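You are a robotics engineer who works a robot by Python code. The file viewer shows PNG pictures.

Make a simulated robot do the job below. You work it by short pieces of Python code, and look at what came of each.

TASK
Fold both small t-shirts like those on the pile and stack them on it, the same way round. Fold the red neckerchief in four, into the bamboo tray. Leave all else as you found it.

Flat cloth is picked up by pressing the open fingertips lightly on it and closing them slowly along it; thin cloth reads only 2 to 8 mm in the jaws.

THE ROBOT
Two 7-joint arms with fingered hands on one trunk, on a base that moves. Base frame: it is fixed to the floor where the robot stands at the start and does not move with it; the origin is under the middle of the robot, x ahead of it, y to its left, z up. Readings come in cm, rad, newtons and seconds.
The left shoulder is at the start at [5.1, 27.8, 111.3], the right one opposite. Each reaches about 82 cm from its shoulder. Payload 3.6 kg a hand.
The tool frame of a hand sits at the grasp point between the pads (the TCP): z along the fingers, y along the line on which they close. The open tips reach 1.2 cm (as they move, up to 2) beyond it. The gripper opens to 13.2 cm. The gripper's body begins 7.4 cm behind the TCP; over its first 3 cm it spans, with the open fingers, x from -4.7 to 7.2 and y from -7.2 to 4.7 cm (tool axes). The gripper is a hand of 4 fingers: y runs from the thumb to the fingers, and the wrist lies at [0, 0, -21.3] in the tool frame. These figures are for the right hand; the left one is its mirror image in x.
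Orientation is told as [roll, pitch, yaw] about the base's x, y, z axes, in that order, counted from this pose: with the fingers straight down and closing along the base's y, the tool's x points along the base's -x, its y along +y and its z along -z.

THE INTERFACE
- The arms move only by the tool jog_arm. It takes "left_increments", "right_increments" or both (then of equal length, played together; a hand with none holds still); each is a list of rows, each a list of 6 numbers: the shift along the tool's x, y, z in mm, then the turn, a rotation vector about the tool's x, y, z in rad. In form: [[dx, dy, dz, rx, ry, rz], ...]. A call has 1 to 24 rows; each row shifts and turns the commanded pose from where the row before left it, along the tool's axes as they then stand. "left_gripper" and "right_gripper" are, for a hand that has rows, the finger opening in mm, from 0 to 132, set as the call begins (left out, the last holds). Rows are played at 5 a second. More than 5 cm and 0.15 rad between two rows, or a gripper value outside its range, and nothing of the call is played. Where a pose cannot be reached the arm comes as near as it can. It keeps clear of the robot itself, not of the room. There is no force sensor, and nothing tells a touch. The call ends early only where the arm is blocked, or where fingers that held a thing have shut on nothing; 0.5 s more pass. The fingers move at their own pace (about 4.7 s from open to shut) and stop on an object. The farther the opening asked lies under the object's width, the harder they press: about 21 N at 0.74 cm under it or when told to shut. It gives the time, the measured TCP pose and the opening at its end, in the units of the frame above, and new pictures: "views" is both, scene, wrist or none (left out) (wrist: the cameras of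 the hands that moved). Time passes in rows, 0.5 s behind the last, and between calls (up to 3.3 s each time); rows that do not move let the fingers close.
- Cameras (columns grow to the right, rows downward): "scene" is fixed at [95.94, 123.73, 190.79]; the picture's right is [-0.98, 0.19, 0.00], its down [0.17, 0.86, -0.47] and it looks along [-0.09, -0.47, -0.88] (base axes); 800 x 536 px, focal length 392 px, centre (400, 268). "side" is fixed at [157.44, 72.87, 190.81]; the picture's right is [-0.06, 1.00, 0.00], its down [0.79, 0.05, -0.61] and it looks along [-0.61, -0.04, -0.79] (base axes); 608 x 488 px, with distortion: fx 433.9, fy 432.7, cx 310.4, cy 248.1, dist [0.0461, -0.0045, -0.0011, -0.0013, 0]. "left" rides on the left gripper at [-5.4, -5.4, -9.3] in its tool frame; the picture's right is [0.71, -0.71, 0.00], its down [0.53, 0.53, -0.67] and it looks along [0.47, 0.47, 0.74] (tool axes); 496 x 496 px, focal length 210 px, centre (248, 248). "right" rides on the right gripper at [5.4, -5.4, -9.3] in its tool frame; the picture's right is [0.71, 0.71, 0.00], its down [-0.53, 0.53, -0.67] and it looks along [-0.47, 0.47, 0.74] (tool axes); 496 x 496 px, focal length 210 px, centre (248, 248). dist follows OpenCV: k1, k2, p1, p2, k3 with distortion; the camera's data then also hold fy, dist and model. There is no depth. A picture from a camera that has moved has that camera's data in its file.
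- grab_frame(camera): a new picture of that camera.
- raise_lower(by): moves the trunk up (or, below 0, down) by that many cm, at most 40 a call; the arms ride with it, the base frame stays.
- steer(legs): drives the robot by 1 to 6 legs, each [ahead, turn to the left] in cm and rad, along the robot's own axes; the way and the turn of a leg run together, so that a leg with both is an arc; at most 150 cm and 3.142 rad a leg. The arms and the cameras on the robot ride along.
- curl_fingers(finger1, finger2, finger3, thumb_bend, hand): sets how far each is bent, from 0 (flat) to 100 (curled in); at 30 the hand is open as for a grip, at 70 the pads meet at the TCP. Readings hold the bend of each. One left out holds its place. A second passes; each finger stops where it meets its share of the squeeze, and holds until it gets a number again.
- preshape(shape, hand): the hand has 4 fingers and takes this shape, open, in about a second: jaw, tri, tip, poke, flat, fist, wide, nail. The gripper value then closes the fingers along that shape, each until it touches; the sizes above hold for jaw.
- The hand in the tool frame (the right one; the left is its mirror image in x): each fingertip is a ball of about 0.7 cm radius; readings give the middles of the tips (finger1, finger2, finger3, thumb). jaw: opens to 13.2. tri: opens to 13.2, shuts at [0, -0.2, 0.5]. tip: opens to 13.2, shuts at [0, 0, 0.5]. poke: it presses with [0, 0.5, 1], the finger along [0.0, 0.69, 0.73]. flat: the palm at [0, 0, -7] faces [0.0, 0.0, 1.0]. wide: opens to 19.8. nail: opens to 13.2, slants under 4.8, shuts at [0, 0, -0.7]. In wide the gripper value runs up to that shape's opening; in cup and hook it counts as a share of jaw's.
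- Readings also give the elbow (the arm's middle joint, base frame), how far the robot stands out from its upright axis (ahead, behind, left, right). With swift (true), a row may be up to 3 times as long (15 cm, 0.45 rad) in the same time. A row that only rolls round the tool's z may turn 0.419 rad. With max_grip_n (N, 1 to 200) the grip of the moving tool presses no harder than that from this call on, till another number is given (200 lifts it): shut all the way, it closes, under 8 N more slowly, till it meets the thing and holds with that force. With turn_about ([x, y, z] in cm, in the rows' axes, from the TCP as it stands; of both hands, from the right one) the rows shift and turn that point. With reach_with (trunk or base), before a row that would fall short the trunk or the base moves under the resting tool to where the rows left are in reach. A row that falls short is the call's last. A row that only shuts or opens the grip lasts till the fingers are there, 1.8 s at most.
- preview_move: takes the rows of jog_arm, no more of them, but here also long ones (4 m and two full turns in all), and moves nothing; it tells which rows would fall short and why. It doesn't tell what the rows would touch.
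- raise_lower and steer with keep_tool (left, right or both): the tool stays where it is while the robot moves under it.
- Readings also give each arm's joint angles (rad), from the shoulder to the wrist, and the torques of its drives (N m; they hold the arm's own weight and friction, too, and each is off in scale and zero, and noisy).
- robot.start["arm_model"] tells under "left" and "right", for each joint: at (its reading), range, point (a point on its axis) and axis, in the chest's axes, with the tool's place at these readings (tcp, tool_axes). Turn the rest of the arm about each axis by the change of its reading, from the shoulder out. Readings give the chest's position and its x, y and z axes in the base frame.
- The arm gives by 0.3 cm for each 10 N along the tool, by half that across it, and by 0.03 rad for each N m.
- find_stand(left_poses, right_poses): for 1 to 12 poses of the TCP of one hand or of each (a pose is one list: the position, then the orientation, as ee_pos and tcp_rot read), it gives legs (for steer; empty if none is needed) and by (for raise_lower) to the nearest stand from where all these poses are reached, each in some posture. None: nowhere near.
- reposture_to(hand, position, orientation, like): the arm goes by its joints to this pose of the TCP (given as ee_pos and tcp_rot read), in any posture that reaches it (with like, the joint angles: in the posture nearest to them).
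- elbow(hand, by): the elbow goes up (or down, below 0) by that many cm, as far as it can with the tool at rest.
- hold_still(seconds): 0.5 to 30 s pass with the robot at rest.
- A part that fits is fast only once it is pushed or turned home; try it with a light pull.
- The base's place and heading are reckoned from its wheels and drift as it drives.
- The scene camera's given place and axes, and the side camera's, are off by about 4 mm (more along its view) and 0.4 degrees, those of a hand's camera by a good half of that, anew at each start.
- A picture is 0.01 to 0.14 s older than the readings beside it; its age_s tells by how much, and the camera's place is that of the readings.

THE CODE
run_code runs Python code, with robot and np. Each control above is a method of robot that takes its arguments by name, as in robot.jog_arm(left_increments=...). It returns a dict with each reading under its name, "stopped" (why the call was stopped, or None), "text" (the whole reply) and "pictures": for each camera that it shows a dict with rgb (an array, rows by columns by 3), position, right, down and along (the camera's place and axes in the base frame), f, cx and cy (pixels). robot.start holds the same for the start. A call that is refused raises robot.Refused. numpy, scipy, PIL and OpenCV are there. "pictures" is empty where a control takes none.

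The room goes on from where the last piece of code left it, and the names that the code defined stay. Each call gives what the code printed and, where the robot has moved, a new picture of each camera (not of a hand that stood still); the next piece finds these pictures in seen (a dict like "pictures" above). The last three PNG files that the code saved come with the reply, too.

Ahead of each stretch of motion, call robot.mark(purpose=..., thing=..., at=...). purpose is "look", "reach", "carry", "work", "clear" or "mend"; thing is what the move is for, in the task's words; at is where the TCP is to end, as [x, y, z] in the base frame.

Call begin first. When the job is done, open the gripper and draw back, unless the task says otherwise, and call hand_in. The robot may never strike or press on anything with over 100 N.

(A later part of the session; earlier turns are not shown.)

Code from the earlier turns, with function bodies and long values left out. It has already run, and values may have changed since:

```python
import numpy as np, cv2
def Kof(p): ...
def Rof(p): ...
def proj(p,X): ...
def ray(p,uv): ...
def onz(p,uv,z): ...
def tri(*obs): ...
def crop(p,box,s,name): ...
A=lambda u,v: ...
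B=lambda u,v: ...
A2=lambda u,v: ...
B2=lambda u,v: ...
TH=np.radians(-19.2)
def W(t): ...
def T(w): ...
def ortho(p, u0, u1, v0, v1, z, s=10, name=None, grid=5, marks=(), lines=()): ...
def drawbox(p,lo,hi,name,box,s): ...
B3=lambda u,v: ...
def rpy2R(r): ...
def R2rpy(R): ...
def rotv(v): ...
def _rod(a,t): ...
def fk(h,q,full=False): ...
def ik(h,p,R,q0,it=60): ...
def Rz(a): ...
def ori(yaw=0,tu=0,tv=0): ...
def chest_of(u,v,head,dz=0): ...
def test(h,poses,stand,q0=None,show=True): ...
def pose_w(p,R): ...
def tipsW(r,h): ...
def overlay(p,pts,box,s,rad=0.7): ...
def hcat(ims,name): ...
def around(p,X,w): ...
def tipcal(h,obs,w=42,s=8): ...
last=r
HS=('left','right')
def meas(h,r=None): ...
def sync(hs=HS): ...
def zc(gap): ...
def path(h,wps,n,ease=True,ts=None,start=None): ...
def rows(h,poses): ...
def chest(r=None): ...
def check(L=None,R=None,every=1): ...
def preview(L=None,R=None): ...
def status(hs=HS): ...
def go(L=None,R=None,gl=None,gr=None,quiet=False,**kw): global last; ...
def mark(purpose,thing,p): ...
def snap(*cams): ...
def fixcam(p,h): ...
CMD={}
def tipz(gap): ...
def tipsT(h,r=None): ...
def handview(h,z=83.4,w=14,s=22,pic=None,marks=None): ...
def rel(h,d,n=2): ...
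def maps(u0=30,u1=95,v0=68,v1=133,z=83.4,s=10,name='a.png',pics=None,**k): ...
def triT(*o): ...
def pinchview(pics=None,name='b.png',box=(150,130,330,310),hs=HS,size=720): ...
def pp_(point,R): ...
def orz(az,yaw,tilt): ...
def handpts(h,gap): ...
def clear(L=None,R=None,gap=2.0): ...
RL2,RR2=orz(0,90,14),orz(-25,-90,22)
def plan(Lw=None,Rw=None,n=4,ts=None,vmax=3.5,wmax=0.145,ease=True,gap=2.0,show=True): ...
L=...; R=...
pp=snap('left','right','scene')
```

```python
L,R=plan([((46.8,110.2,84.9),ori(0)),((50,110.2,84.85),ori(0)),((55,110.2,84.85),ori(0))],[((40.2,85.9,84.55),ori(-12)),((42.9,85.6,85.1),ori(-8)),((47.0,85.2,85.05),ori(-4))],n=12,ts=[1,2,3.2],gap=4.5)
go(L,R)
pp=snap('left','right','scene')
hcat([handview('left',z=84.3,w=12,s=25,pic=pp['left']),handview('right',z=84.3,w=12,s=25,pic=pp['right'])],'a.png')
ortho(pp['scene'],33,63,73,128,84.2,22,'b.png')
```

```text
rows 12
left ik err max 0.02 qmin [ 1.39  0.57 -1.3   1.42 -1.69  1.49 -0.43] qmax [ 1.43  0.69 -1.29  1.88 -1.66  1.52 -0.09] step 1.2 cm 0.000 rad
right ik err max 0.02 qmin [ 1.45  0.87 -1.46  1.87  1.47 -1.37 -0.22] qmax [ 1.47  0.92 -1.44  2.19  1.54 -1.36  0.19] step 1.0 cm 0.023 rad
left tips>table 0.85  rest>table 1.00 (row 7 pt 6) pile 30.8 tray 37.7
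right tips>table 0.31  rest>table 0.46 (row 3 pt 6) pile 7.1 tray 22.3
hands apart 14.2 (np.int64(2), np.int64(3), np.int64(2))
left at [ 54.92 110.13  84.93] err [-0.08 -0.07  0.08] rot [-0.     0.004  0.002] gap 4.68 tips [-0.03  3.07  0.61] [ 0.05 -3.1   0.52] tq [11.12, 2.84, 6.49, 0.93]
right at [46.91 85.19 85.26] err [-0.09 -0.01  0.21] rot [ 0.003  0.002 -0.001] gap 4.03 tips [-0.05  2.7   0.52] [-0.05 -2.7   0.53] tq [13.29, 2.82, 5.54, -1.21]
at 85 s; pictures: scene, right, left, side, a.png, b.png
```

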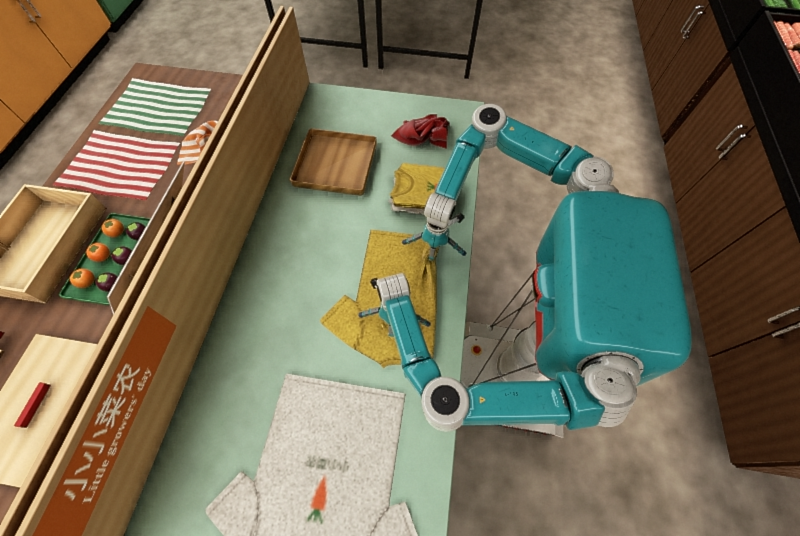

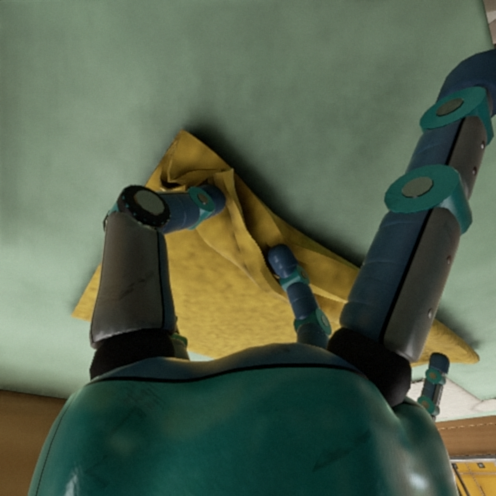

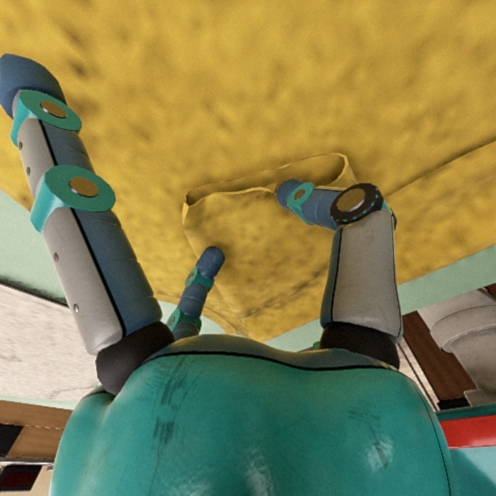

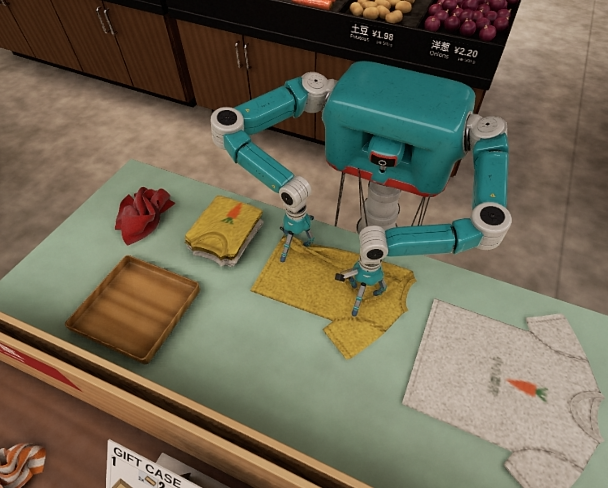

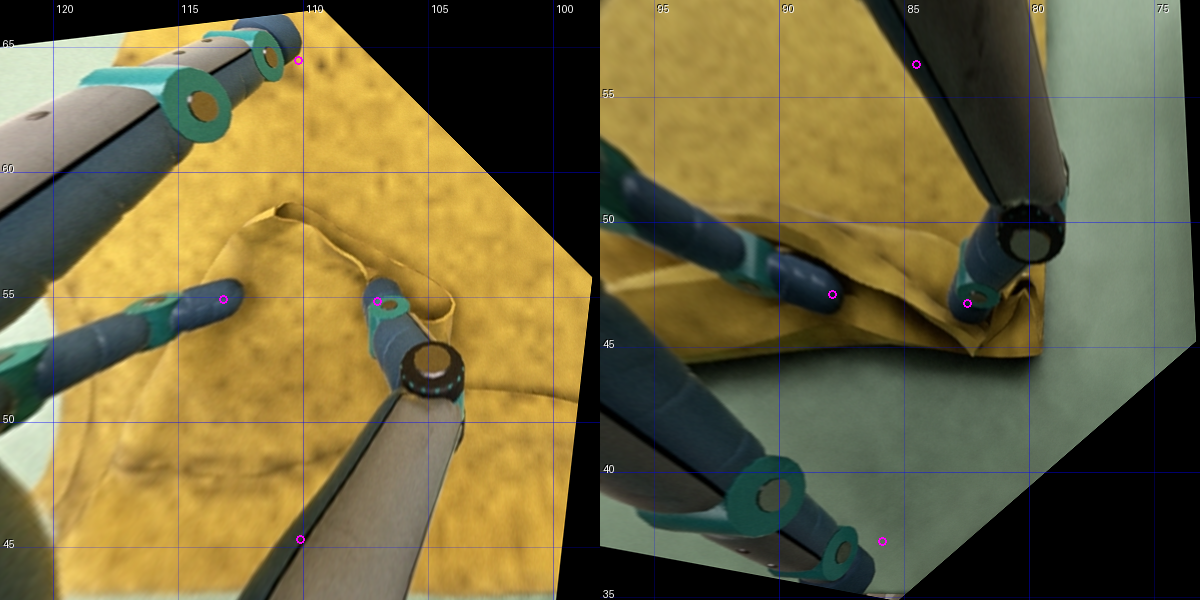

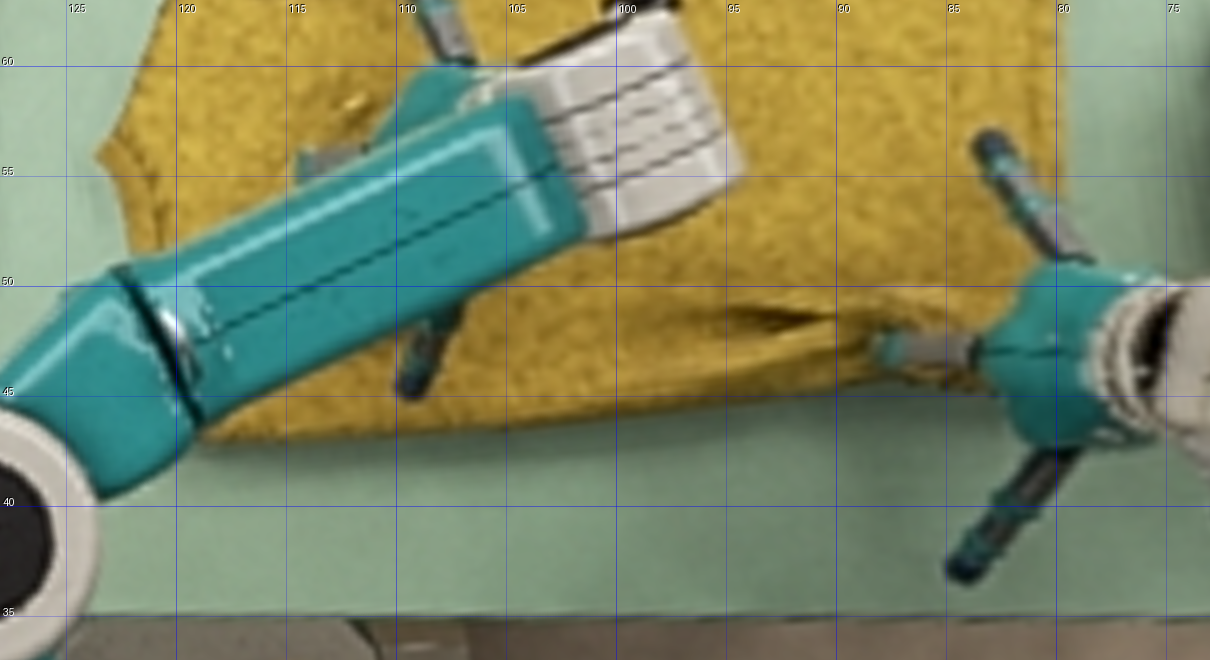

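```python
L,R=plan([((57.5,110.0,85.0),ori(0)),((59.5,110.0,85.6),ori(0)),((60.5,110.5,89),ori(0))],[((43.5,85.2,84.95),ori(-8)),((40.8,85.2,84.35),ori(-10)),((38.2,85.2,84.1),ori(-10))],n=12,ts=[1.2,2.1,3],gap=4.5)
go(L,R)
pp=snap('left','right','scene')
hcat([handview('left',z=84.0,w=14,s=22,pic=pp['left']),handview('right',z=83.8,w=12,s=25,pic=pp['right'])],'a.png')
ortho(pp['scene'],33,63,73,128,83.8,22,'b.png')
```

```text
rows 12
left ik err max 0.02 qmin [ 1.43  0.48 -1.29  1.11 -1.66  1.49 -0.63] qmax [ 1.52  0.56 -1.26  1.4  -1.61  1.55 -0.44] step 1.0 cm 0.000 rad
right ik err max 0.02 qmin [ 1.42  0.87 -1.46  1.89  1.44 -1.37 -0.19] qmax [ 1.46  0.92 -1.43  2.21  1.53 -1.36  0.17] step 1.0 cm 0.017 rad
left tips>table 0.85  rest>table 1.00 (row 0 pt 6) pile 30.6 tray 36.6
right tips>table -0.15  rest>table 0.00 (row 11 pt 6) pile 7.1 tray 22.5
hands apart 15.5 (np.int64(0), np.int64(13), np.int64(13))
left at [ 60.36 110.48  89.07] err [-0.14 -0.02  0.07] rot [0.    0.    0.002] gap 4.68 tips [-0.03  3.07  0.61] [ 0.05 -3.1   0.52] tq [12.06, 2.74, 5.59, 0.44]
right at [38.04 85.19 84.36] err [-0.16 -0.01  0.26] rot [ 0.002 -0.     0.   ] gap 4.03 tips [-0.05  2.7   0.52] [-0.05 -2.7   0.53] tq [11.97, 2.26, 4.65, -0.43]
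at 88 s; pictures: scene, right, left, side, a.png, b.png
```

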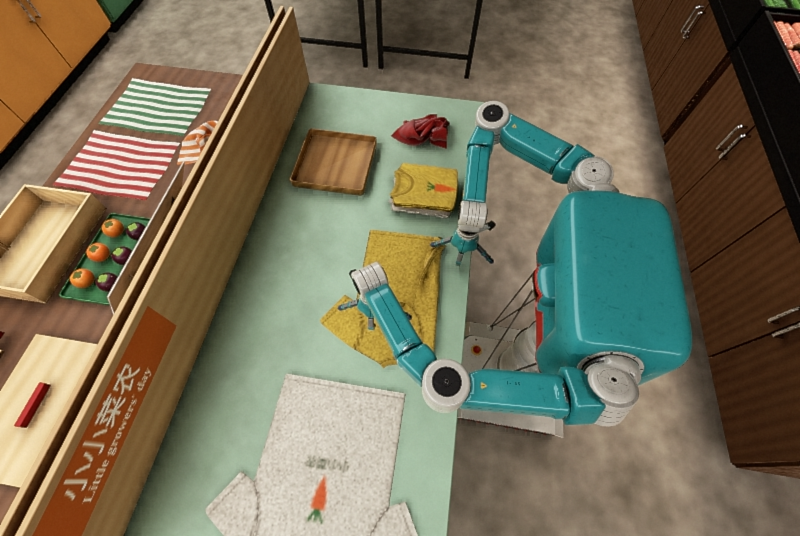

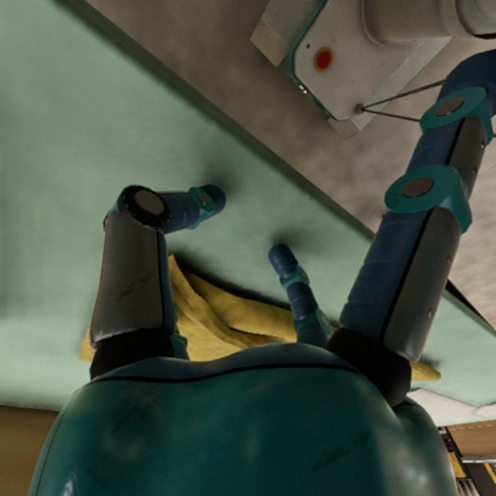

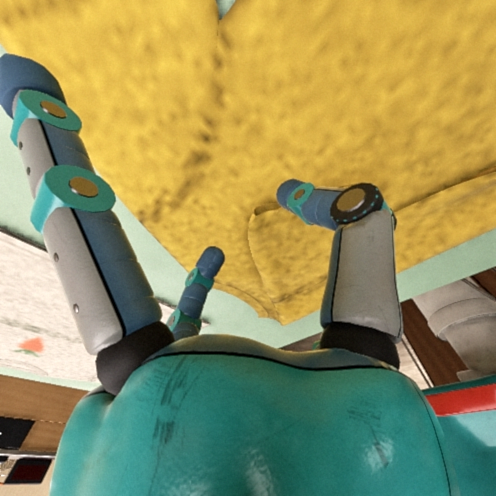

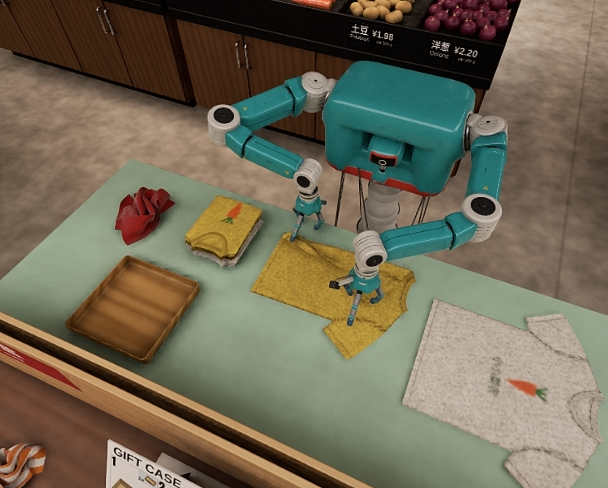

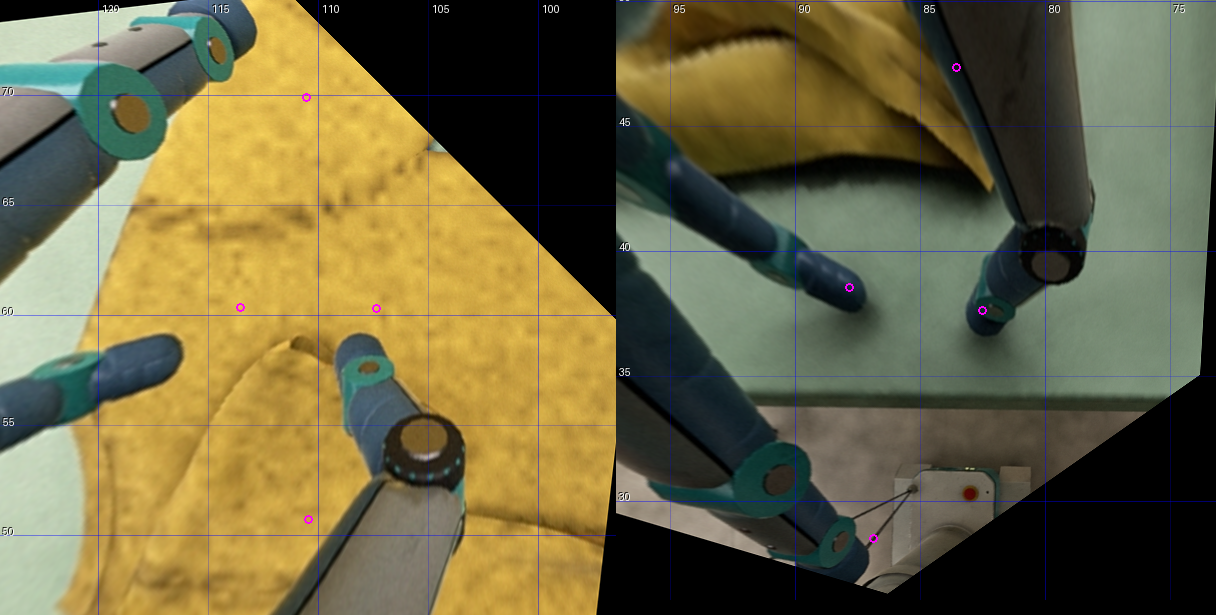

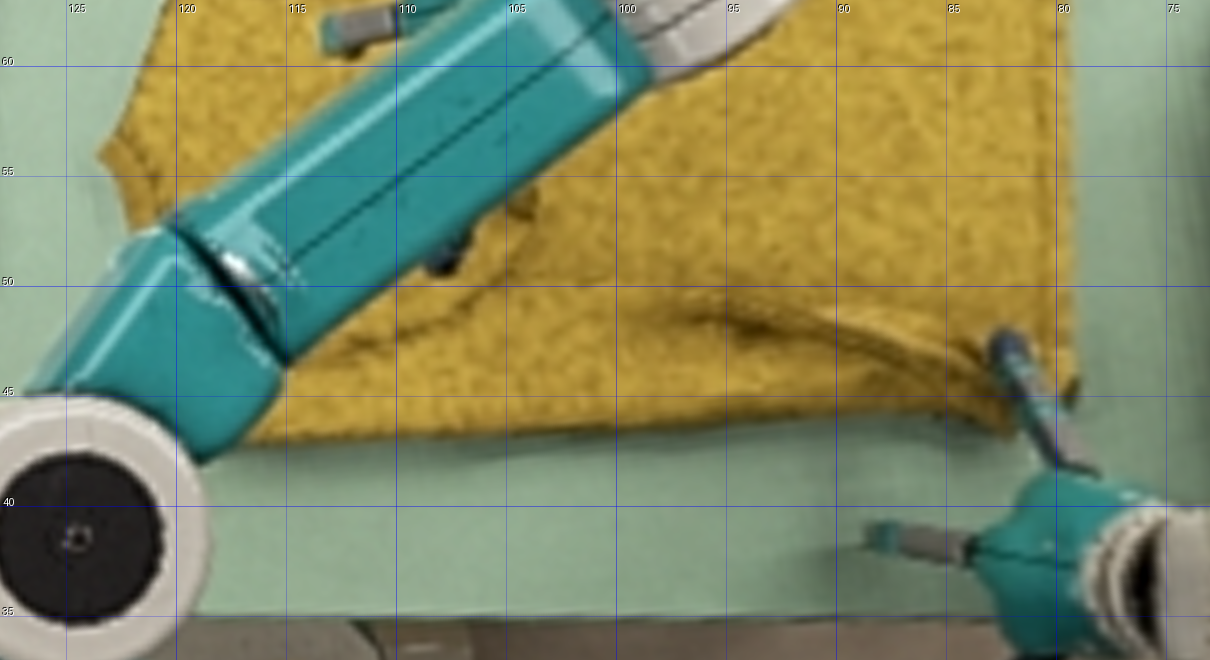

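```python
crop(seen['right'],(140,230,380,380),5,'a.png')
crop(seen['scene'],(400,220,460,310),11,'b.png')
crop(seen['side'],(270,215,360,280),11,'c.png')
```

```text
at 88 s; pictures: a.png, b.png, c.png
```

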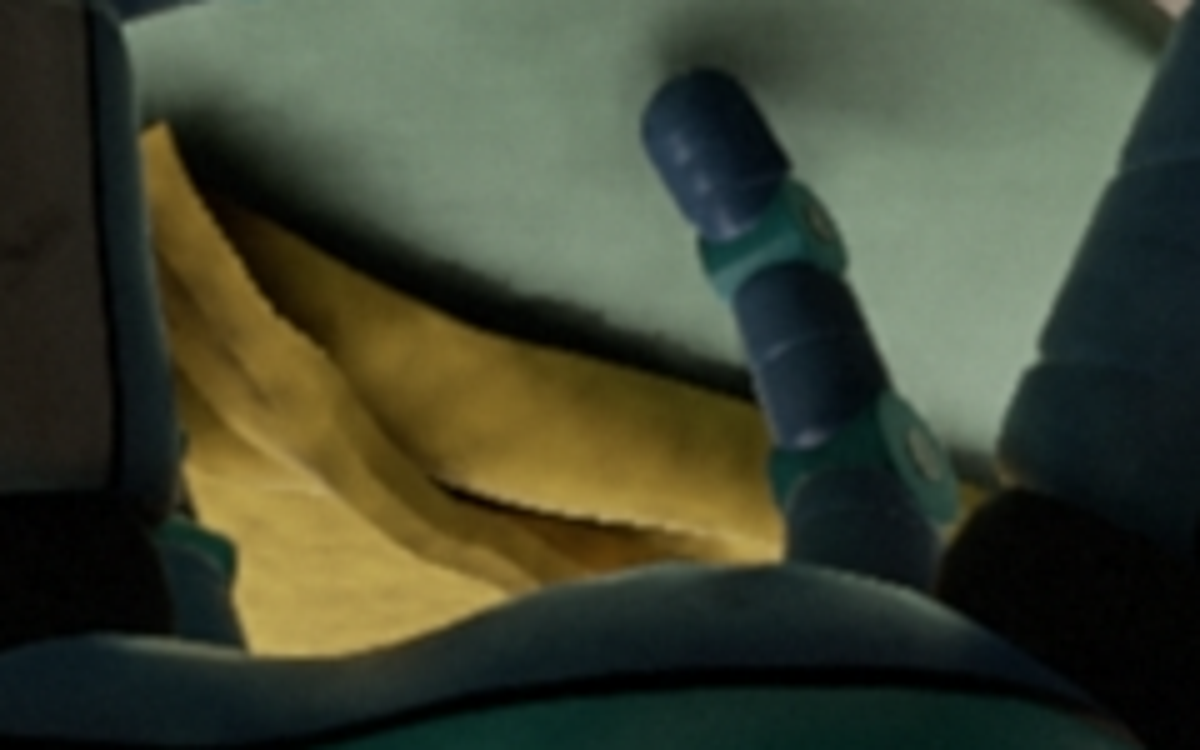

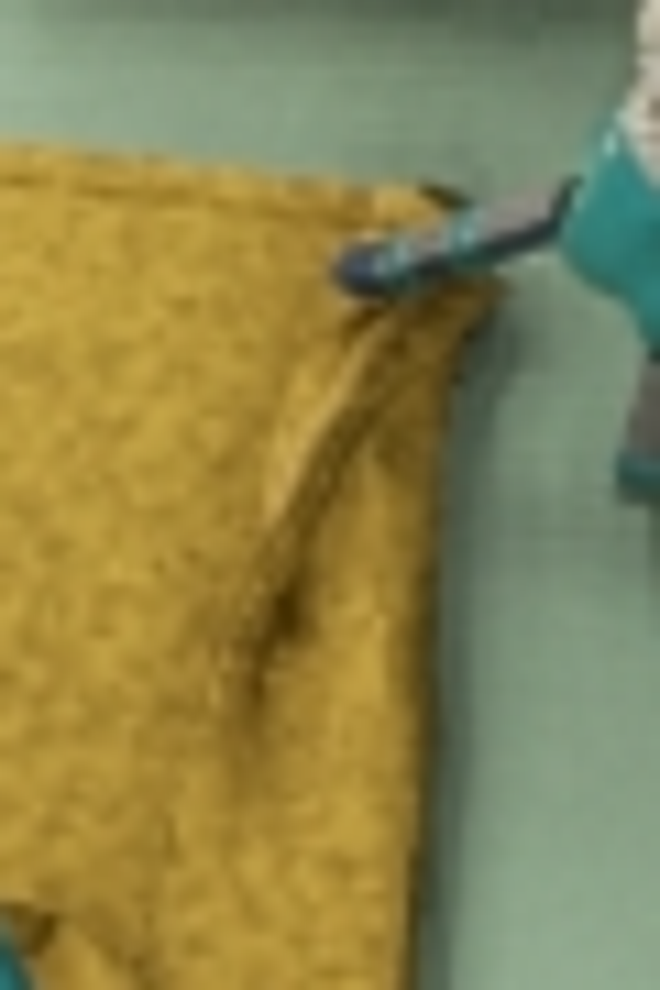

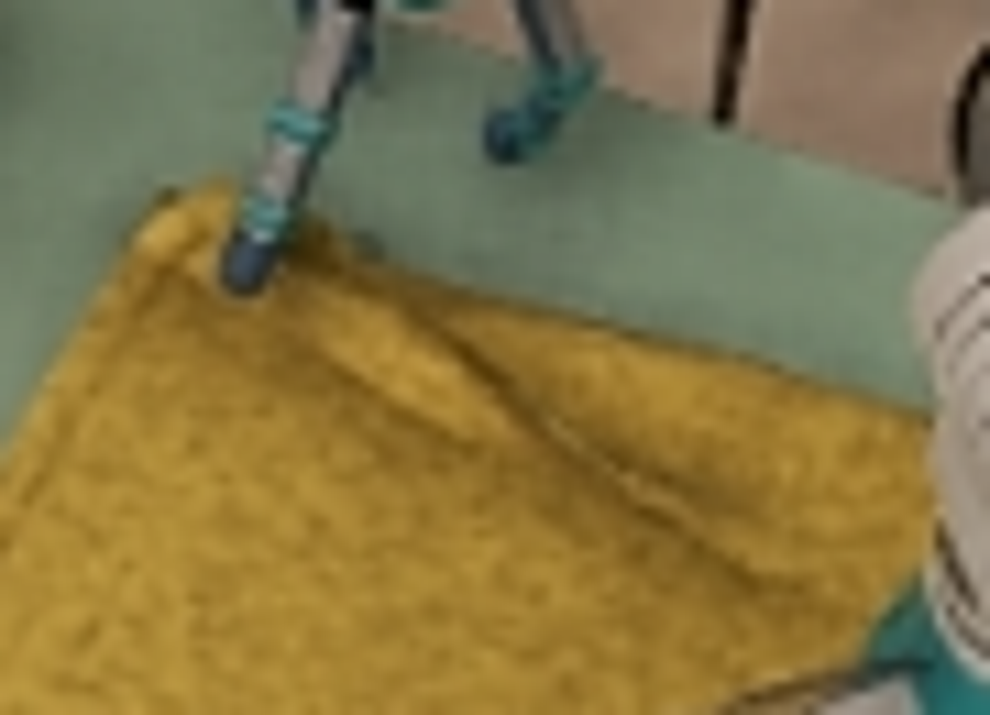

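```python
def tip_pose(point,R,off): return (np.array(point,float)-R@np.array(off,float),R)
Rp=Rz(20)@ori(0,0,-28); of=(0,2.7,0.52)
dz=np.array([0.12,0,-0.2])
L,R=plan([((62,113,91),ori(-15)),((63,113,91),ori(-30))],[((42,88,89.5),Rz(5)@ori(0,0,-12)),tip_pose((47.5,94.5,86.3)+dz,Rp,of)],n=10,gap=4)
mark('mend','yellow t-shirt',(53,78,87))
go(L,R,gl=38,quiet=True)
_,R=plan(None,[tip_pose(p+dz,Rp,of) for p in np.array([(47.6,92.5,84.75),(47.5,88,84.8),(47.9,84.5,84.9)])],n=10,gap=4)
go(None,R)
pp=snap('right','scene','side')
crop(pp['scene'],(400,220,460,310),11,'b.png')
crop(pp['side'],(270,215,360,280),11,'c.png')
```

```text
rows 10
left ik err max 0.02 qmin [ 1.52  0.5  -1.26  0.99 -1.6   1.56 -1.28] qmax [ 1.55  0.53 -1.25  1.11 -1.58  1.58 -0.68] step 0.9 cm 0.068 rad
right ik err max 0.00 qmin [ 1.46  0.4  -1.59  1.6   1.47 -1.7  -0.41] qmax [ 1.71  0.9  -1.44  2.19  1.6  -1.39  0.14] step 1.8 cm 0.090 rad
left tips>table 5.36  rest>table 5.51 (row 0 pt 6) pile 32.5 tray 38.1
right tips>table 0.92  rest>table 1.12 (row 0 pt 6) pile 8.3 tray 28.4
hands apart 11.0 (np.int64(9), np.int64(13), np.int64(13))
rows 10
right ik err max 0.02 qmin [ 1.64  0.41 -1.65  1.61  1.39 -1.71 -0.45] qmax [ 1.69  0.68 -1.59  1.83  1.46 -1.64 -0.4 ] step 1.4 cm 0.000 rad
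right tips>table 0.85  rest>table 2.22 (row 2 pt 6) pile 6.5 tray 22.9
right at [48.66 82.47 86.61] err [-0.09 -0.02  0.18] rot [-0.004  0.001 -0.001] gap 4.03 tips [-0.05  2.7   0.52] [-0.05 -2.7   0.53] tq [14.16, 2.66, 5.1, -1.42]
at 93 s; pictures: scene, right, left, side, b.png, c.png
```

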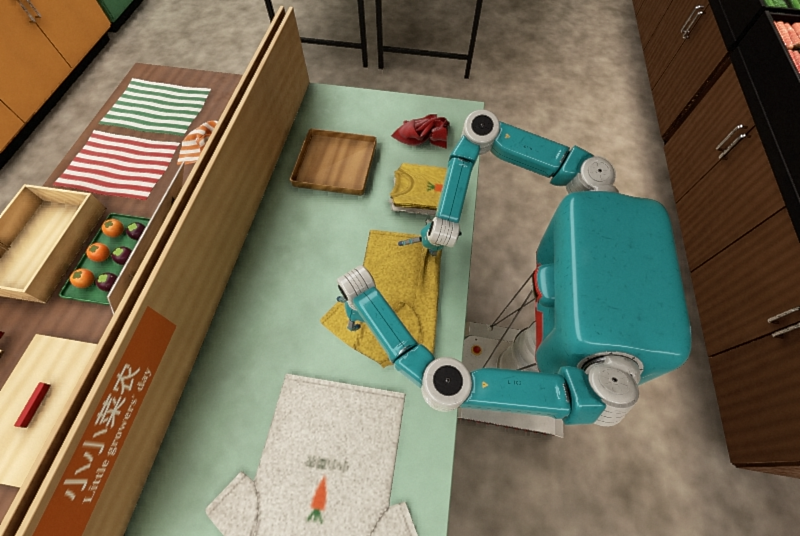

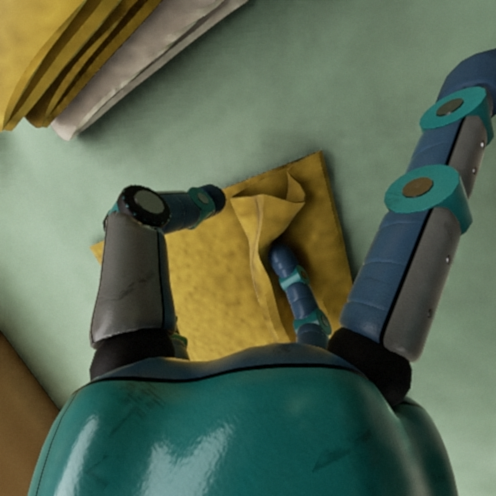

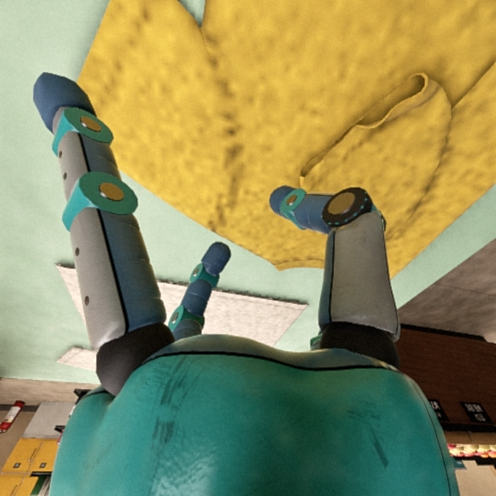

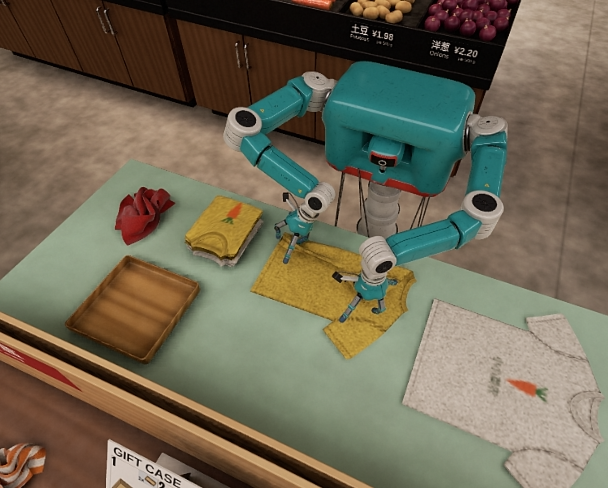

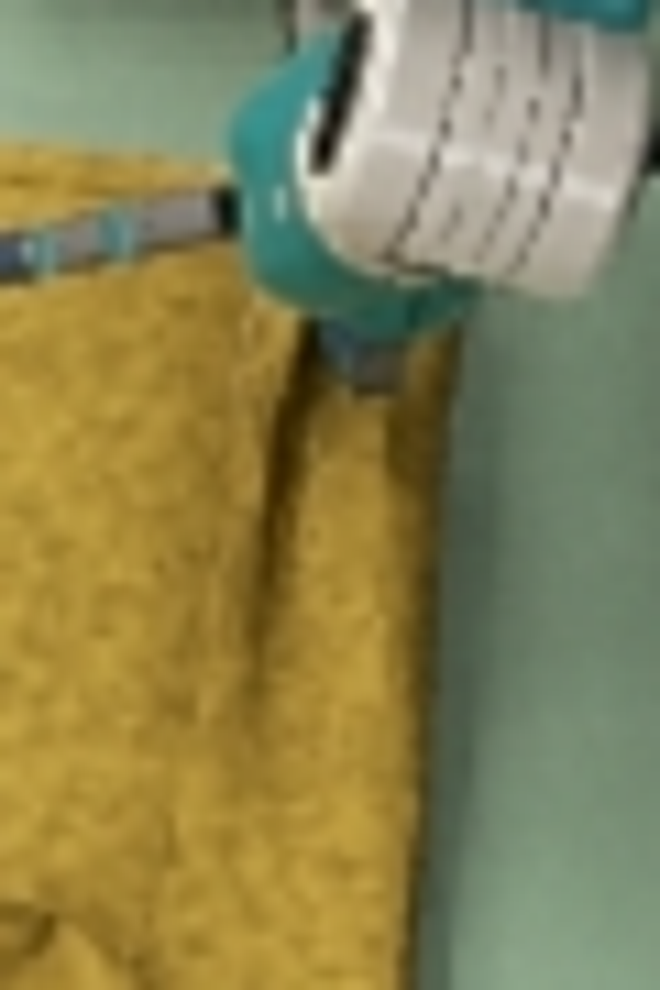

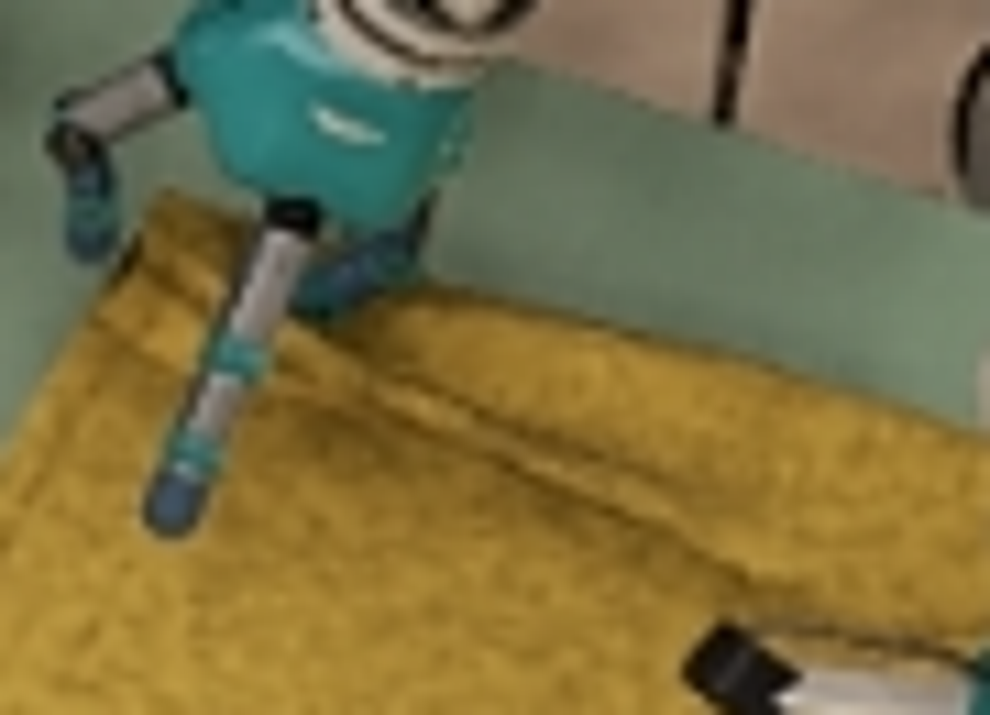

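```python
_,R=plan(None,[tip_pose(p+dz,Rp,of) for p in np.array([(48.7,82.6,84.75),(50.6,81.3,84.7),(53.8,80.9,84.7)])]+[((57,82,90),ori(0))],n=16,ts=[2,4,6.5,11],gap=4,ease=False)
go(None,R,gr=38)
pp=snap('right','scene','side'); maps(pics=pp,u0=35,u1=85,v0=72,v1=128,s=12,z=83.7)
```

```text
rows 16
right ik err max 0.02 qmin [ 1.57  0.7  -1.67  1.45  1.37 -1.63 -0.69] qmax [ 1.65  0.82 -1.43  1.84  1.69 -1.44 -0.46] step 1.2 cm 0.091 rad
right tips>table 0.80  rest>table 2.15 (row 9 pt 6) pile 2.8 tray 14.7
right at [56.87 81.91 90.28] err [-0.13 -0.09  0.28] rot [ 0.002 -0.    -0.001] gap 3.74 tips [0.   2.59 0.5 ] [ 0.01 -2.58  0.58] tq [15.16, 4.22, 5.62, -1.55]
at 97 s; pictures: scene, right, side, a.png
```

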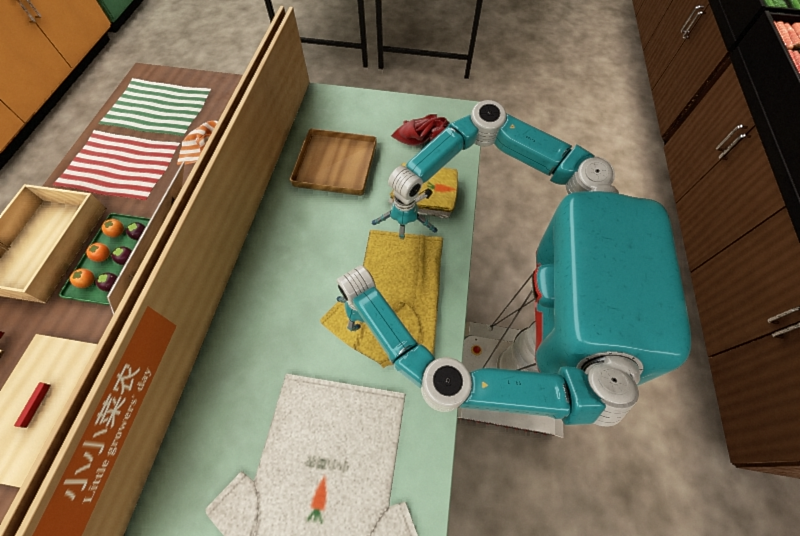

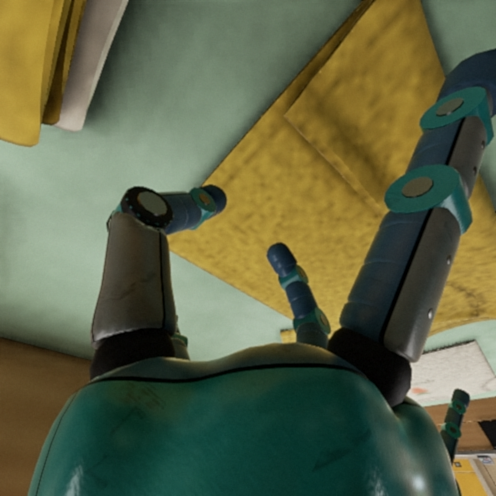

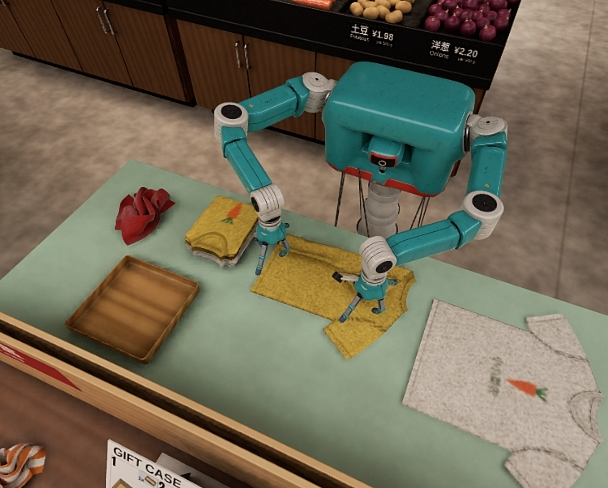

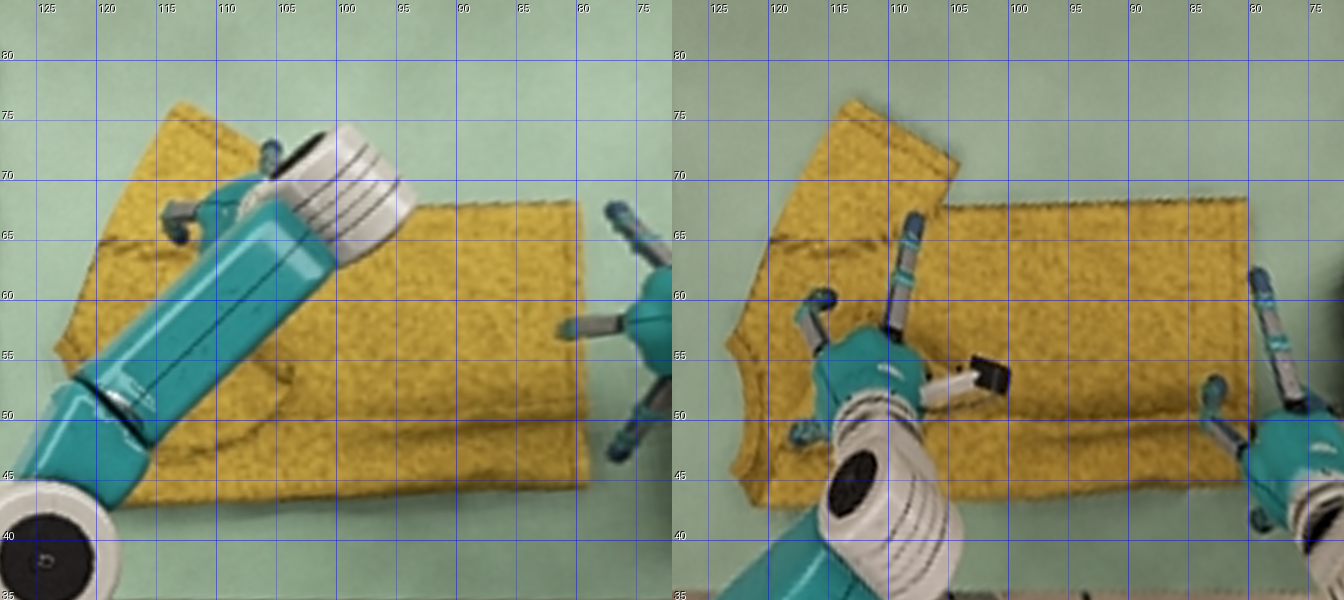

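```python
def drive(legs,**k):
    global last
    last=robot.steer(legs=legs,**k); sync()
    b=last['robot x, y, heading']; print('base',T([b[0],b[1],0])[:2].round(1),'head %.1f'%np.degrees(b[2]-TH),last['stopped'],'chest z',last['chest position'][2]); 
    for h in HS: print(h,CMD[h][0].round(2))
mark('reach','yellow t-shirt',(74,109.8,84))
drive([[10,0]])
pp=snap('left','right','scene','side')
hcat([handview('left',z=83.3,w=14,s=22,pic=pp['left']),handview('right',z=83.5,w=14,s=22,pic=pp['right'])],'a.png')
maps(pics=pp,u0=35,u1=85,v0=72,v1=128,s=12,z=83.5,name='b.png')
```

```text
base [ 13.  101.8] head -0.8 None chest z 109.59
left [ 72.91 113.03  91.03]
right [67.09 82.01 90.17]
at 98 s; pictures: scene, right, left, side, a.png, b.png
```

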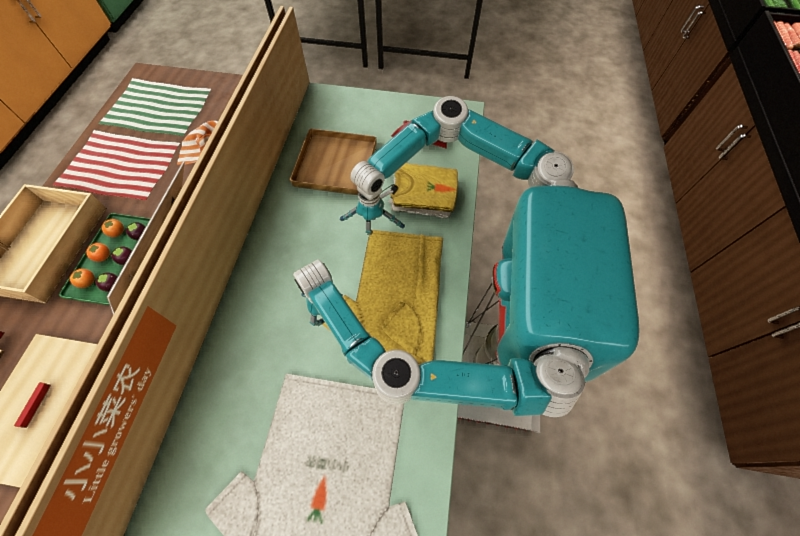

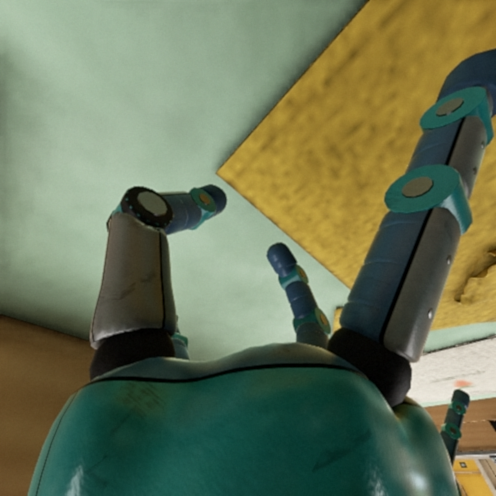

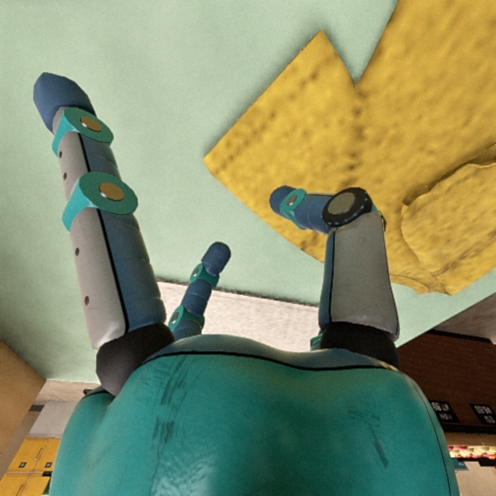

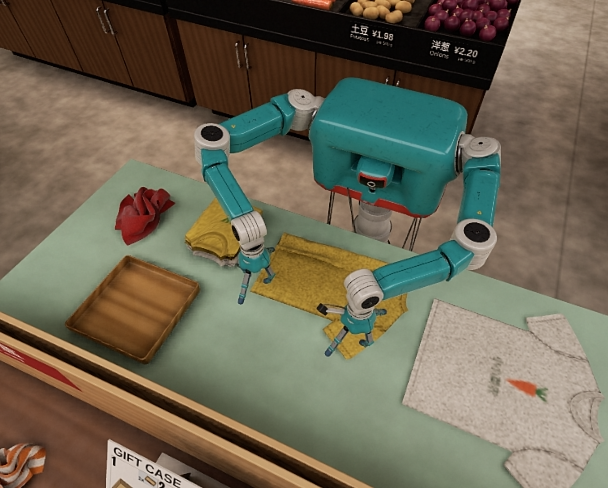

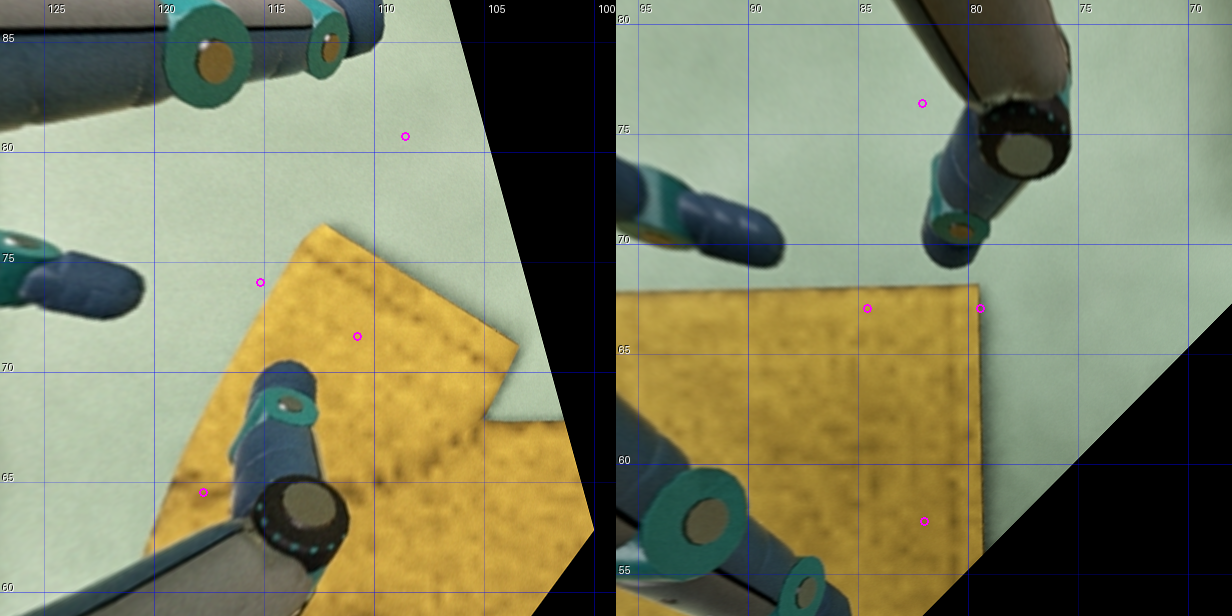

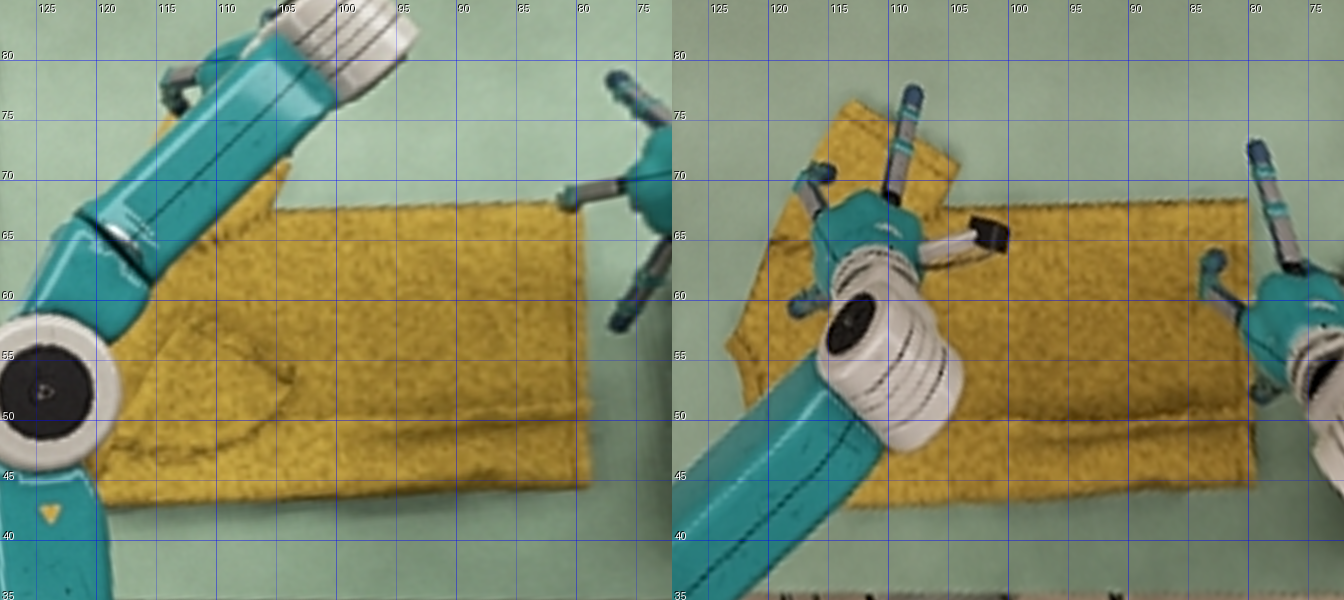

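```python
def press(hs=HS,target=0.25,base=None,maxit=3):
    """lower until the arm gives by about target cm"""
    for it in range(maxit):
        d={}
        for h in hs:
            e=meas(h)[0][2]-CMD[h][0][2]-(base or BASE)[h]
            d[h]=0 if e>target-0.09 else (0.3 if e<0.06 else target-e)
        print('give',{h:round(meas(h)[0][2]-CMD[h][0][2]-(base or BASE)[h],2) for h in hs})
        if not any(d.values()): return
        go(*[rel(h,(0,0,-d[h]),2) if d.get(h) else None for h in HS],quiet=True)
    print('give',{h:round(meas(h)[0][2]-CMD[h][0][2]-(base or BASE)[h],2) for h in hs})
BASE={'left':0.02,'right':0.02}
L,R=plan([((73.8,109.7,86),ori(-32)),((73.8,109.6,83.8),ori(-32))],[((67.1,83.1,86),ori(0)),((67.1,83.1,84.05),ori(0))],n=9,ts=[5,9],gap=3.8)
go(L,R); press(); status()
pp=snap('left','right')
hcat([handview('left',z=83.3,w=10,s=30,pic=pp['left']),handview('right',z=83.5,w=10,s=30,pic=pp['right'])],'a.png')
```

```text
rows 9
left ik err max 0.02 qmin [ 1.5   0.32 -1.3   0.78 -1.63  1.47 -1.38] qmax [ 1.55  0.48 -1.26  0.97 -1.59  1.57 -1.28] step 1.5 cm 0.010 rad
right ik err max 0.01 qmin [ 1.49  0.75 -1.48  1.42  1.62 -1.43 -0.65] qmax [ 1.57  0.82 -1.44  1.45  1.69 -1.34 -0.63] step 1.0 cm 0.001 rad
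left tips>table -0.20  rest>table -0.05 (row 8 pt 6) pile 29.9 tray 33.1
right tips>table -0.20  rest>table -0.05 (row 8 pt 6) pile 5.2 tray 11.2
hands apart 14.1 (np.int64(8), np.int64(10), np.int64(11))
left at [ 73.6  109.52  84.19] err [-0.2  -0.08  0.39] rot [-0.001 -0.005  0.   ] gap 3.92 tips [0.06 2.46 0.54] [-0.09 -2.53  0.41] tq [10.08, 2.3, 3.31, 0.46]
right at [66.92 83.06 84.32] err [-0.18 -0.04  0.27] rot [ 0.    -0.004  0.004] gap 3.74 tips [0.   2.59 0.5 ] [ 0.02 -2.61  0.53] tq [14.54, 2.62, 4.7, -1.32]
give {'left': np.float64(0.37), 'right': np.float64(0.25)}
left at [ 73.6  109.52  84.19] err [-0.2  -0.08  0.39] rot [-0.001 -0.005  0.   ] gap 3.92 tips [0.06 2.46 0.54] [-0.09 -2.53  0.41] tq [10.08, 2.3, 3.31, 0.46]
right at [66.92 83.06 84.32] err [-0.18 -0.04  0.27] rot [ 0.    -0.004  0.004] gap 3.74 tips [0.   2.59 0.5 ] [ 0.02 -2.61  0.53] tq [14.54, 2.62, 4.7, -1.32]
at 100 s; pictures: scene, right, left, side, a.png
```

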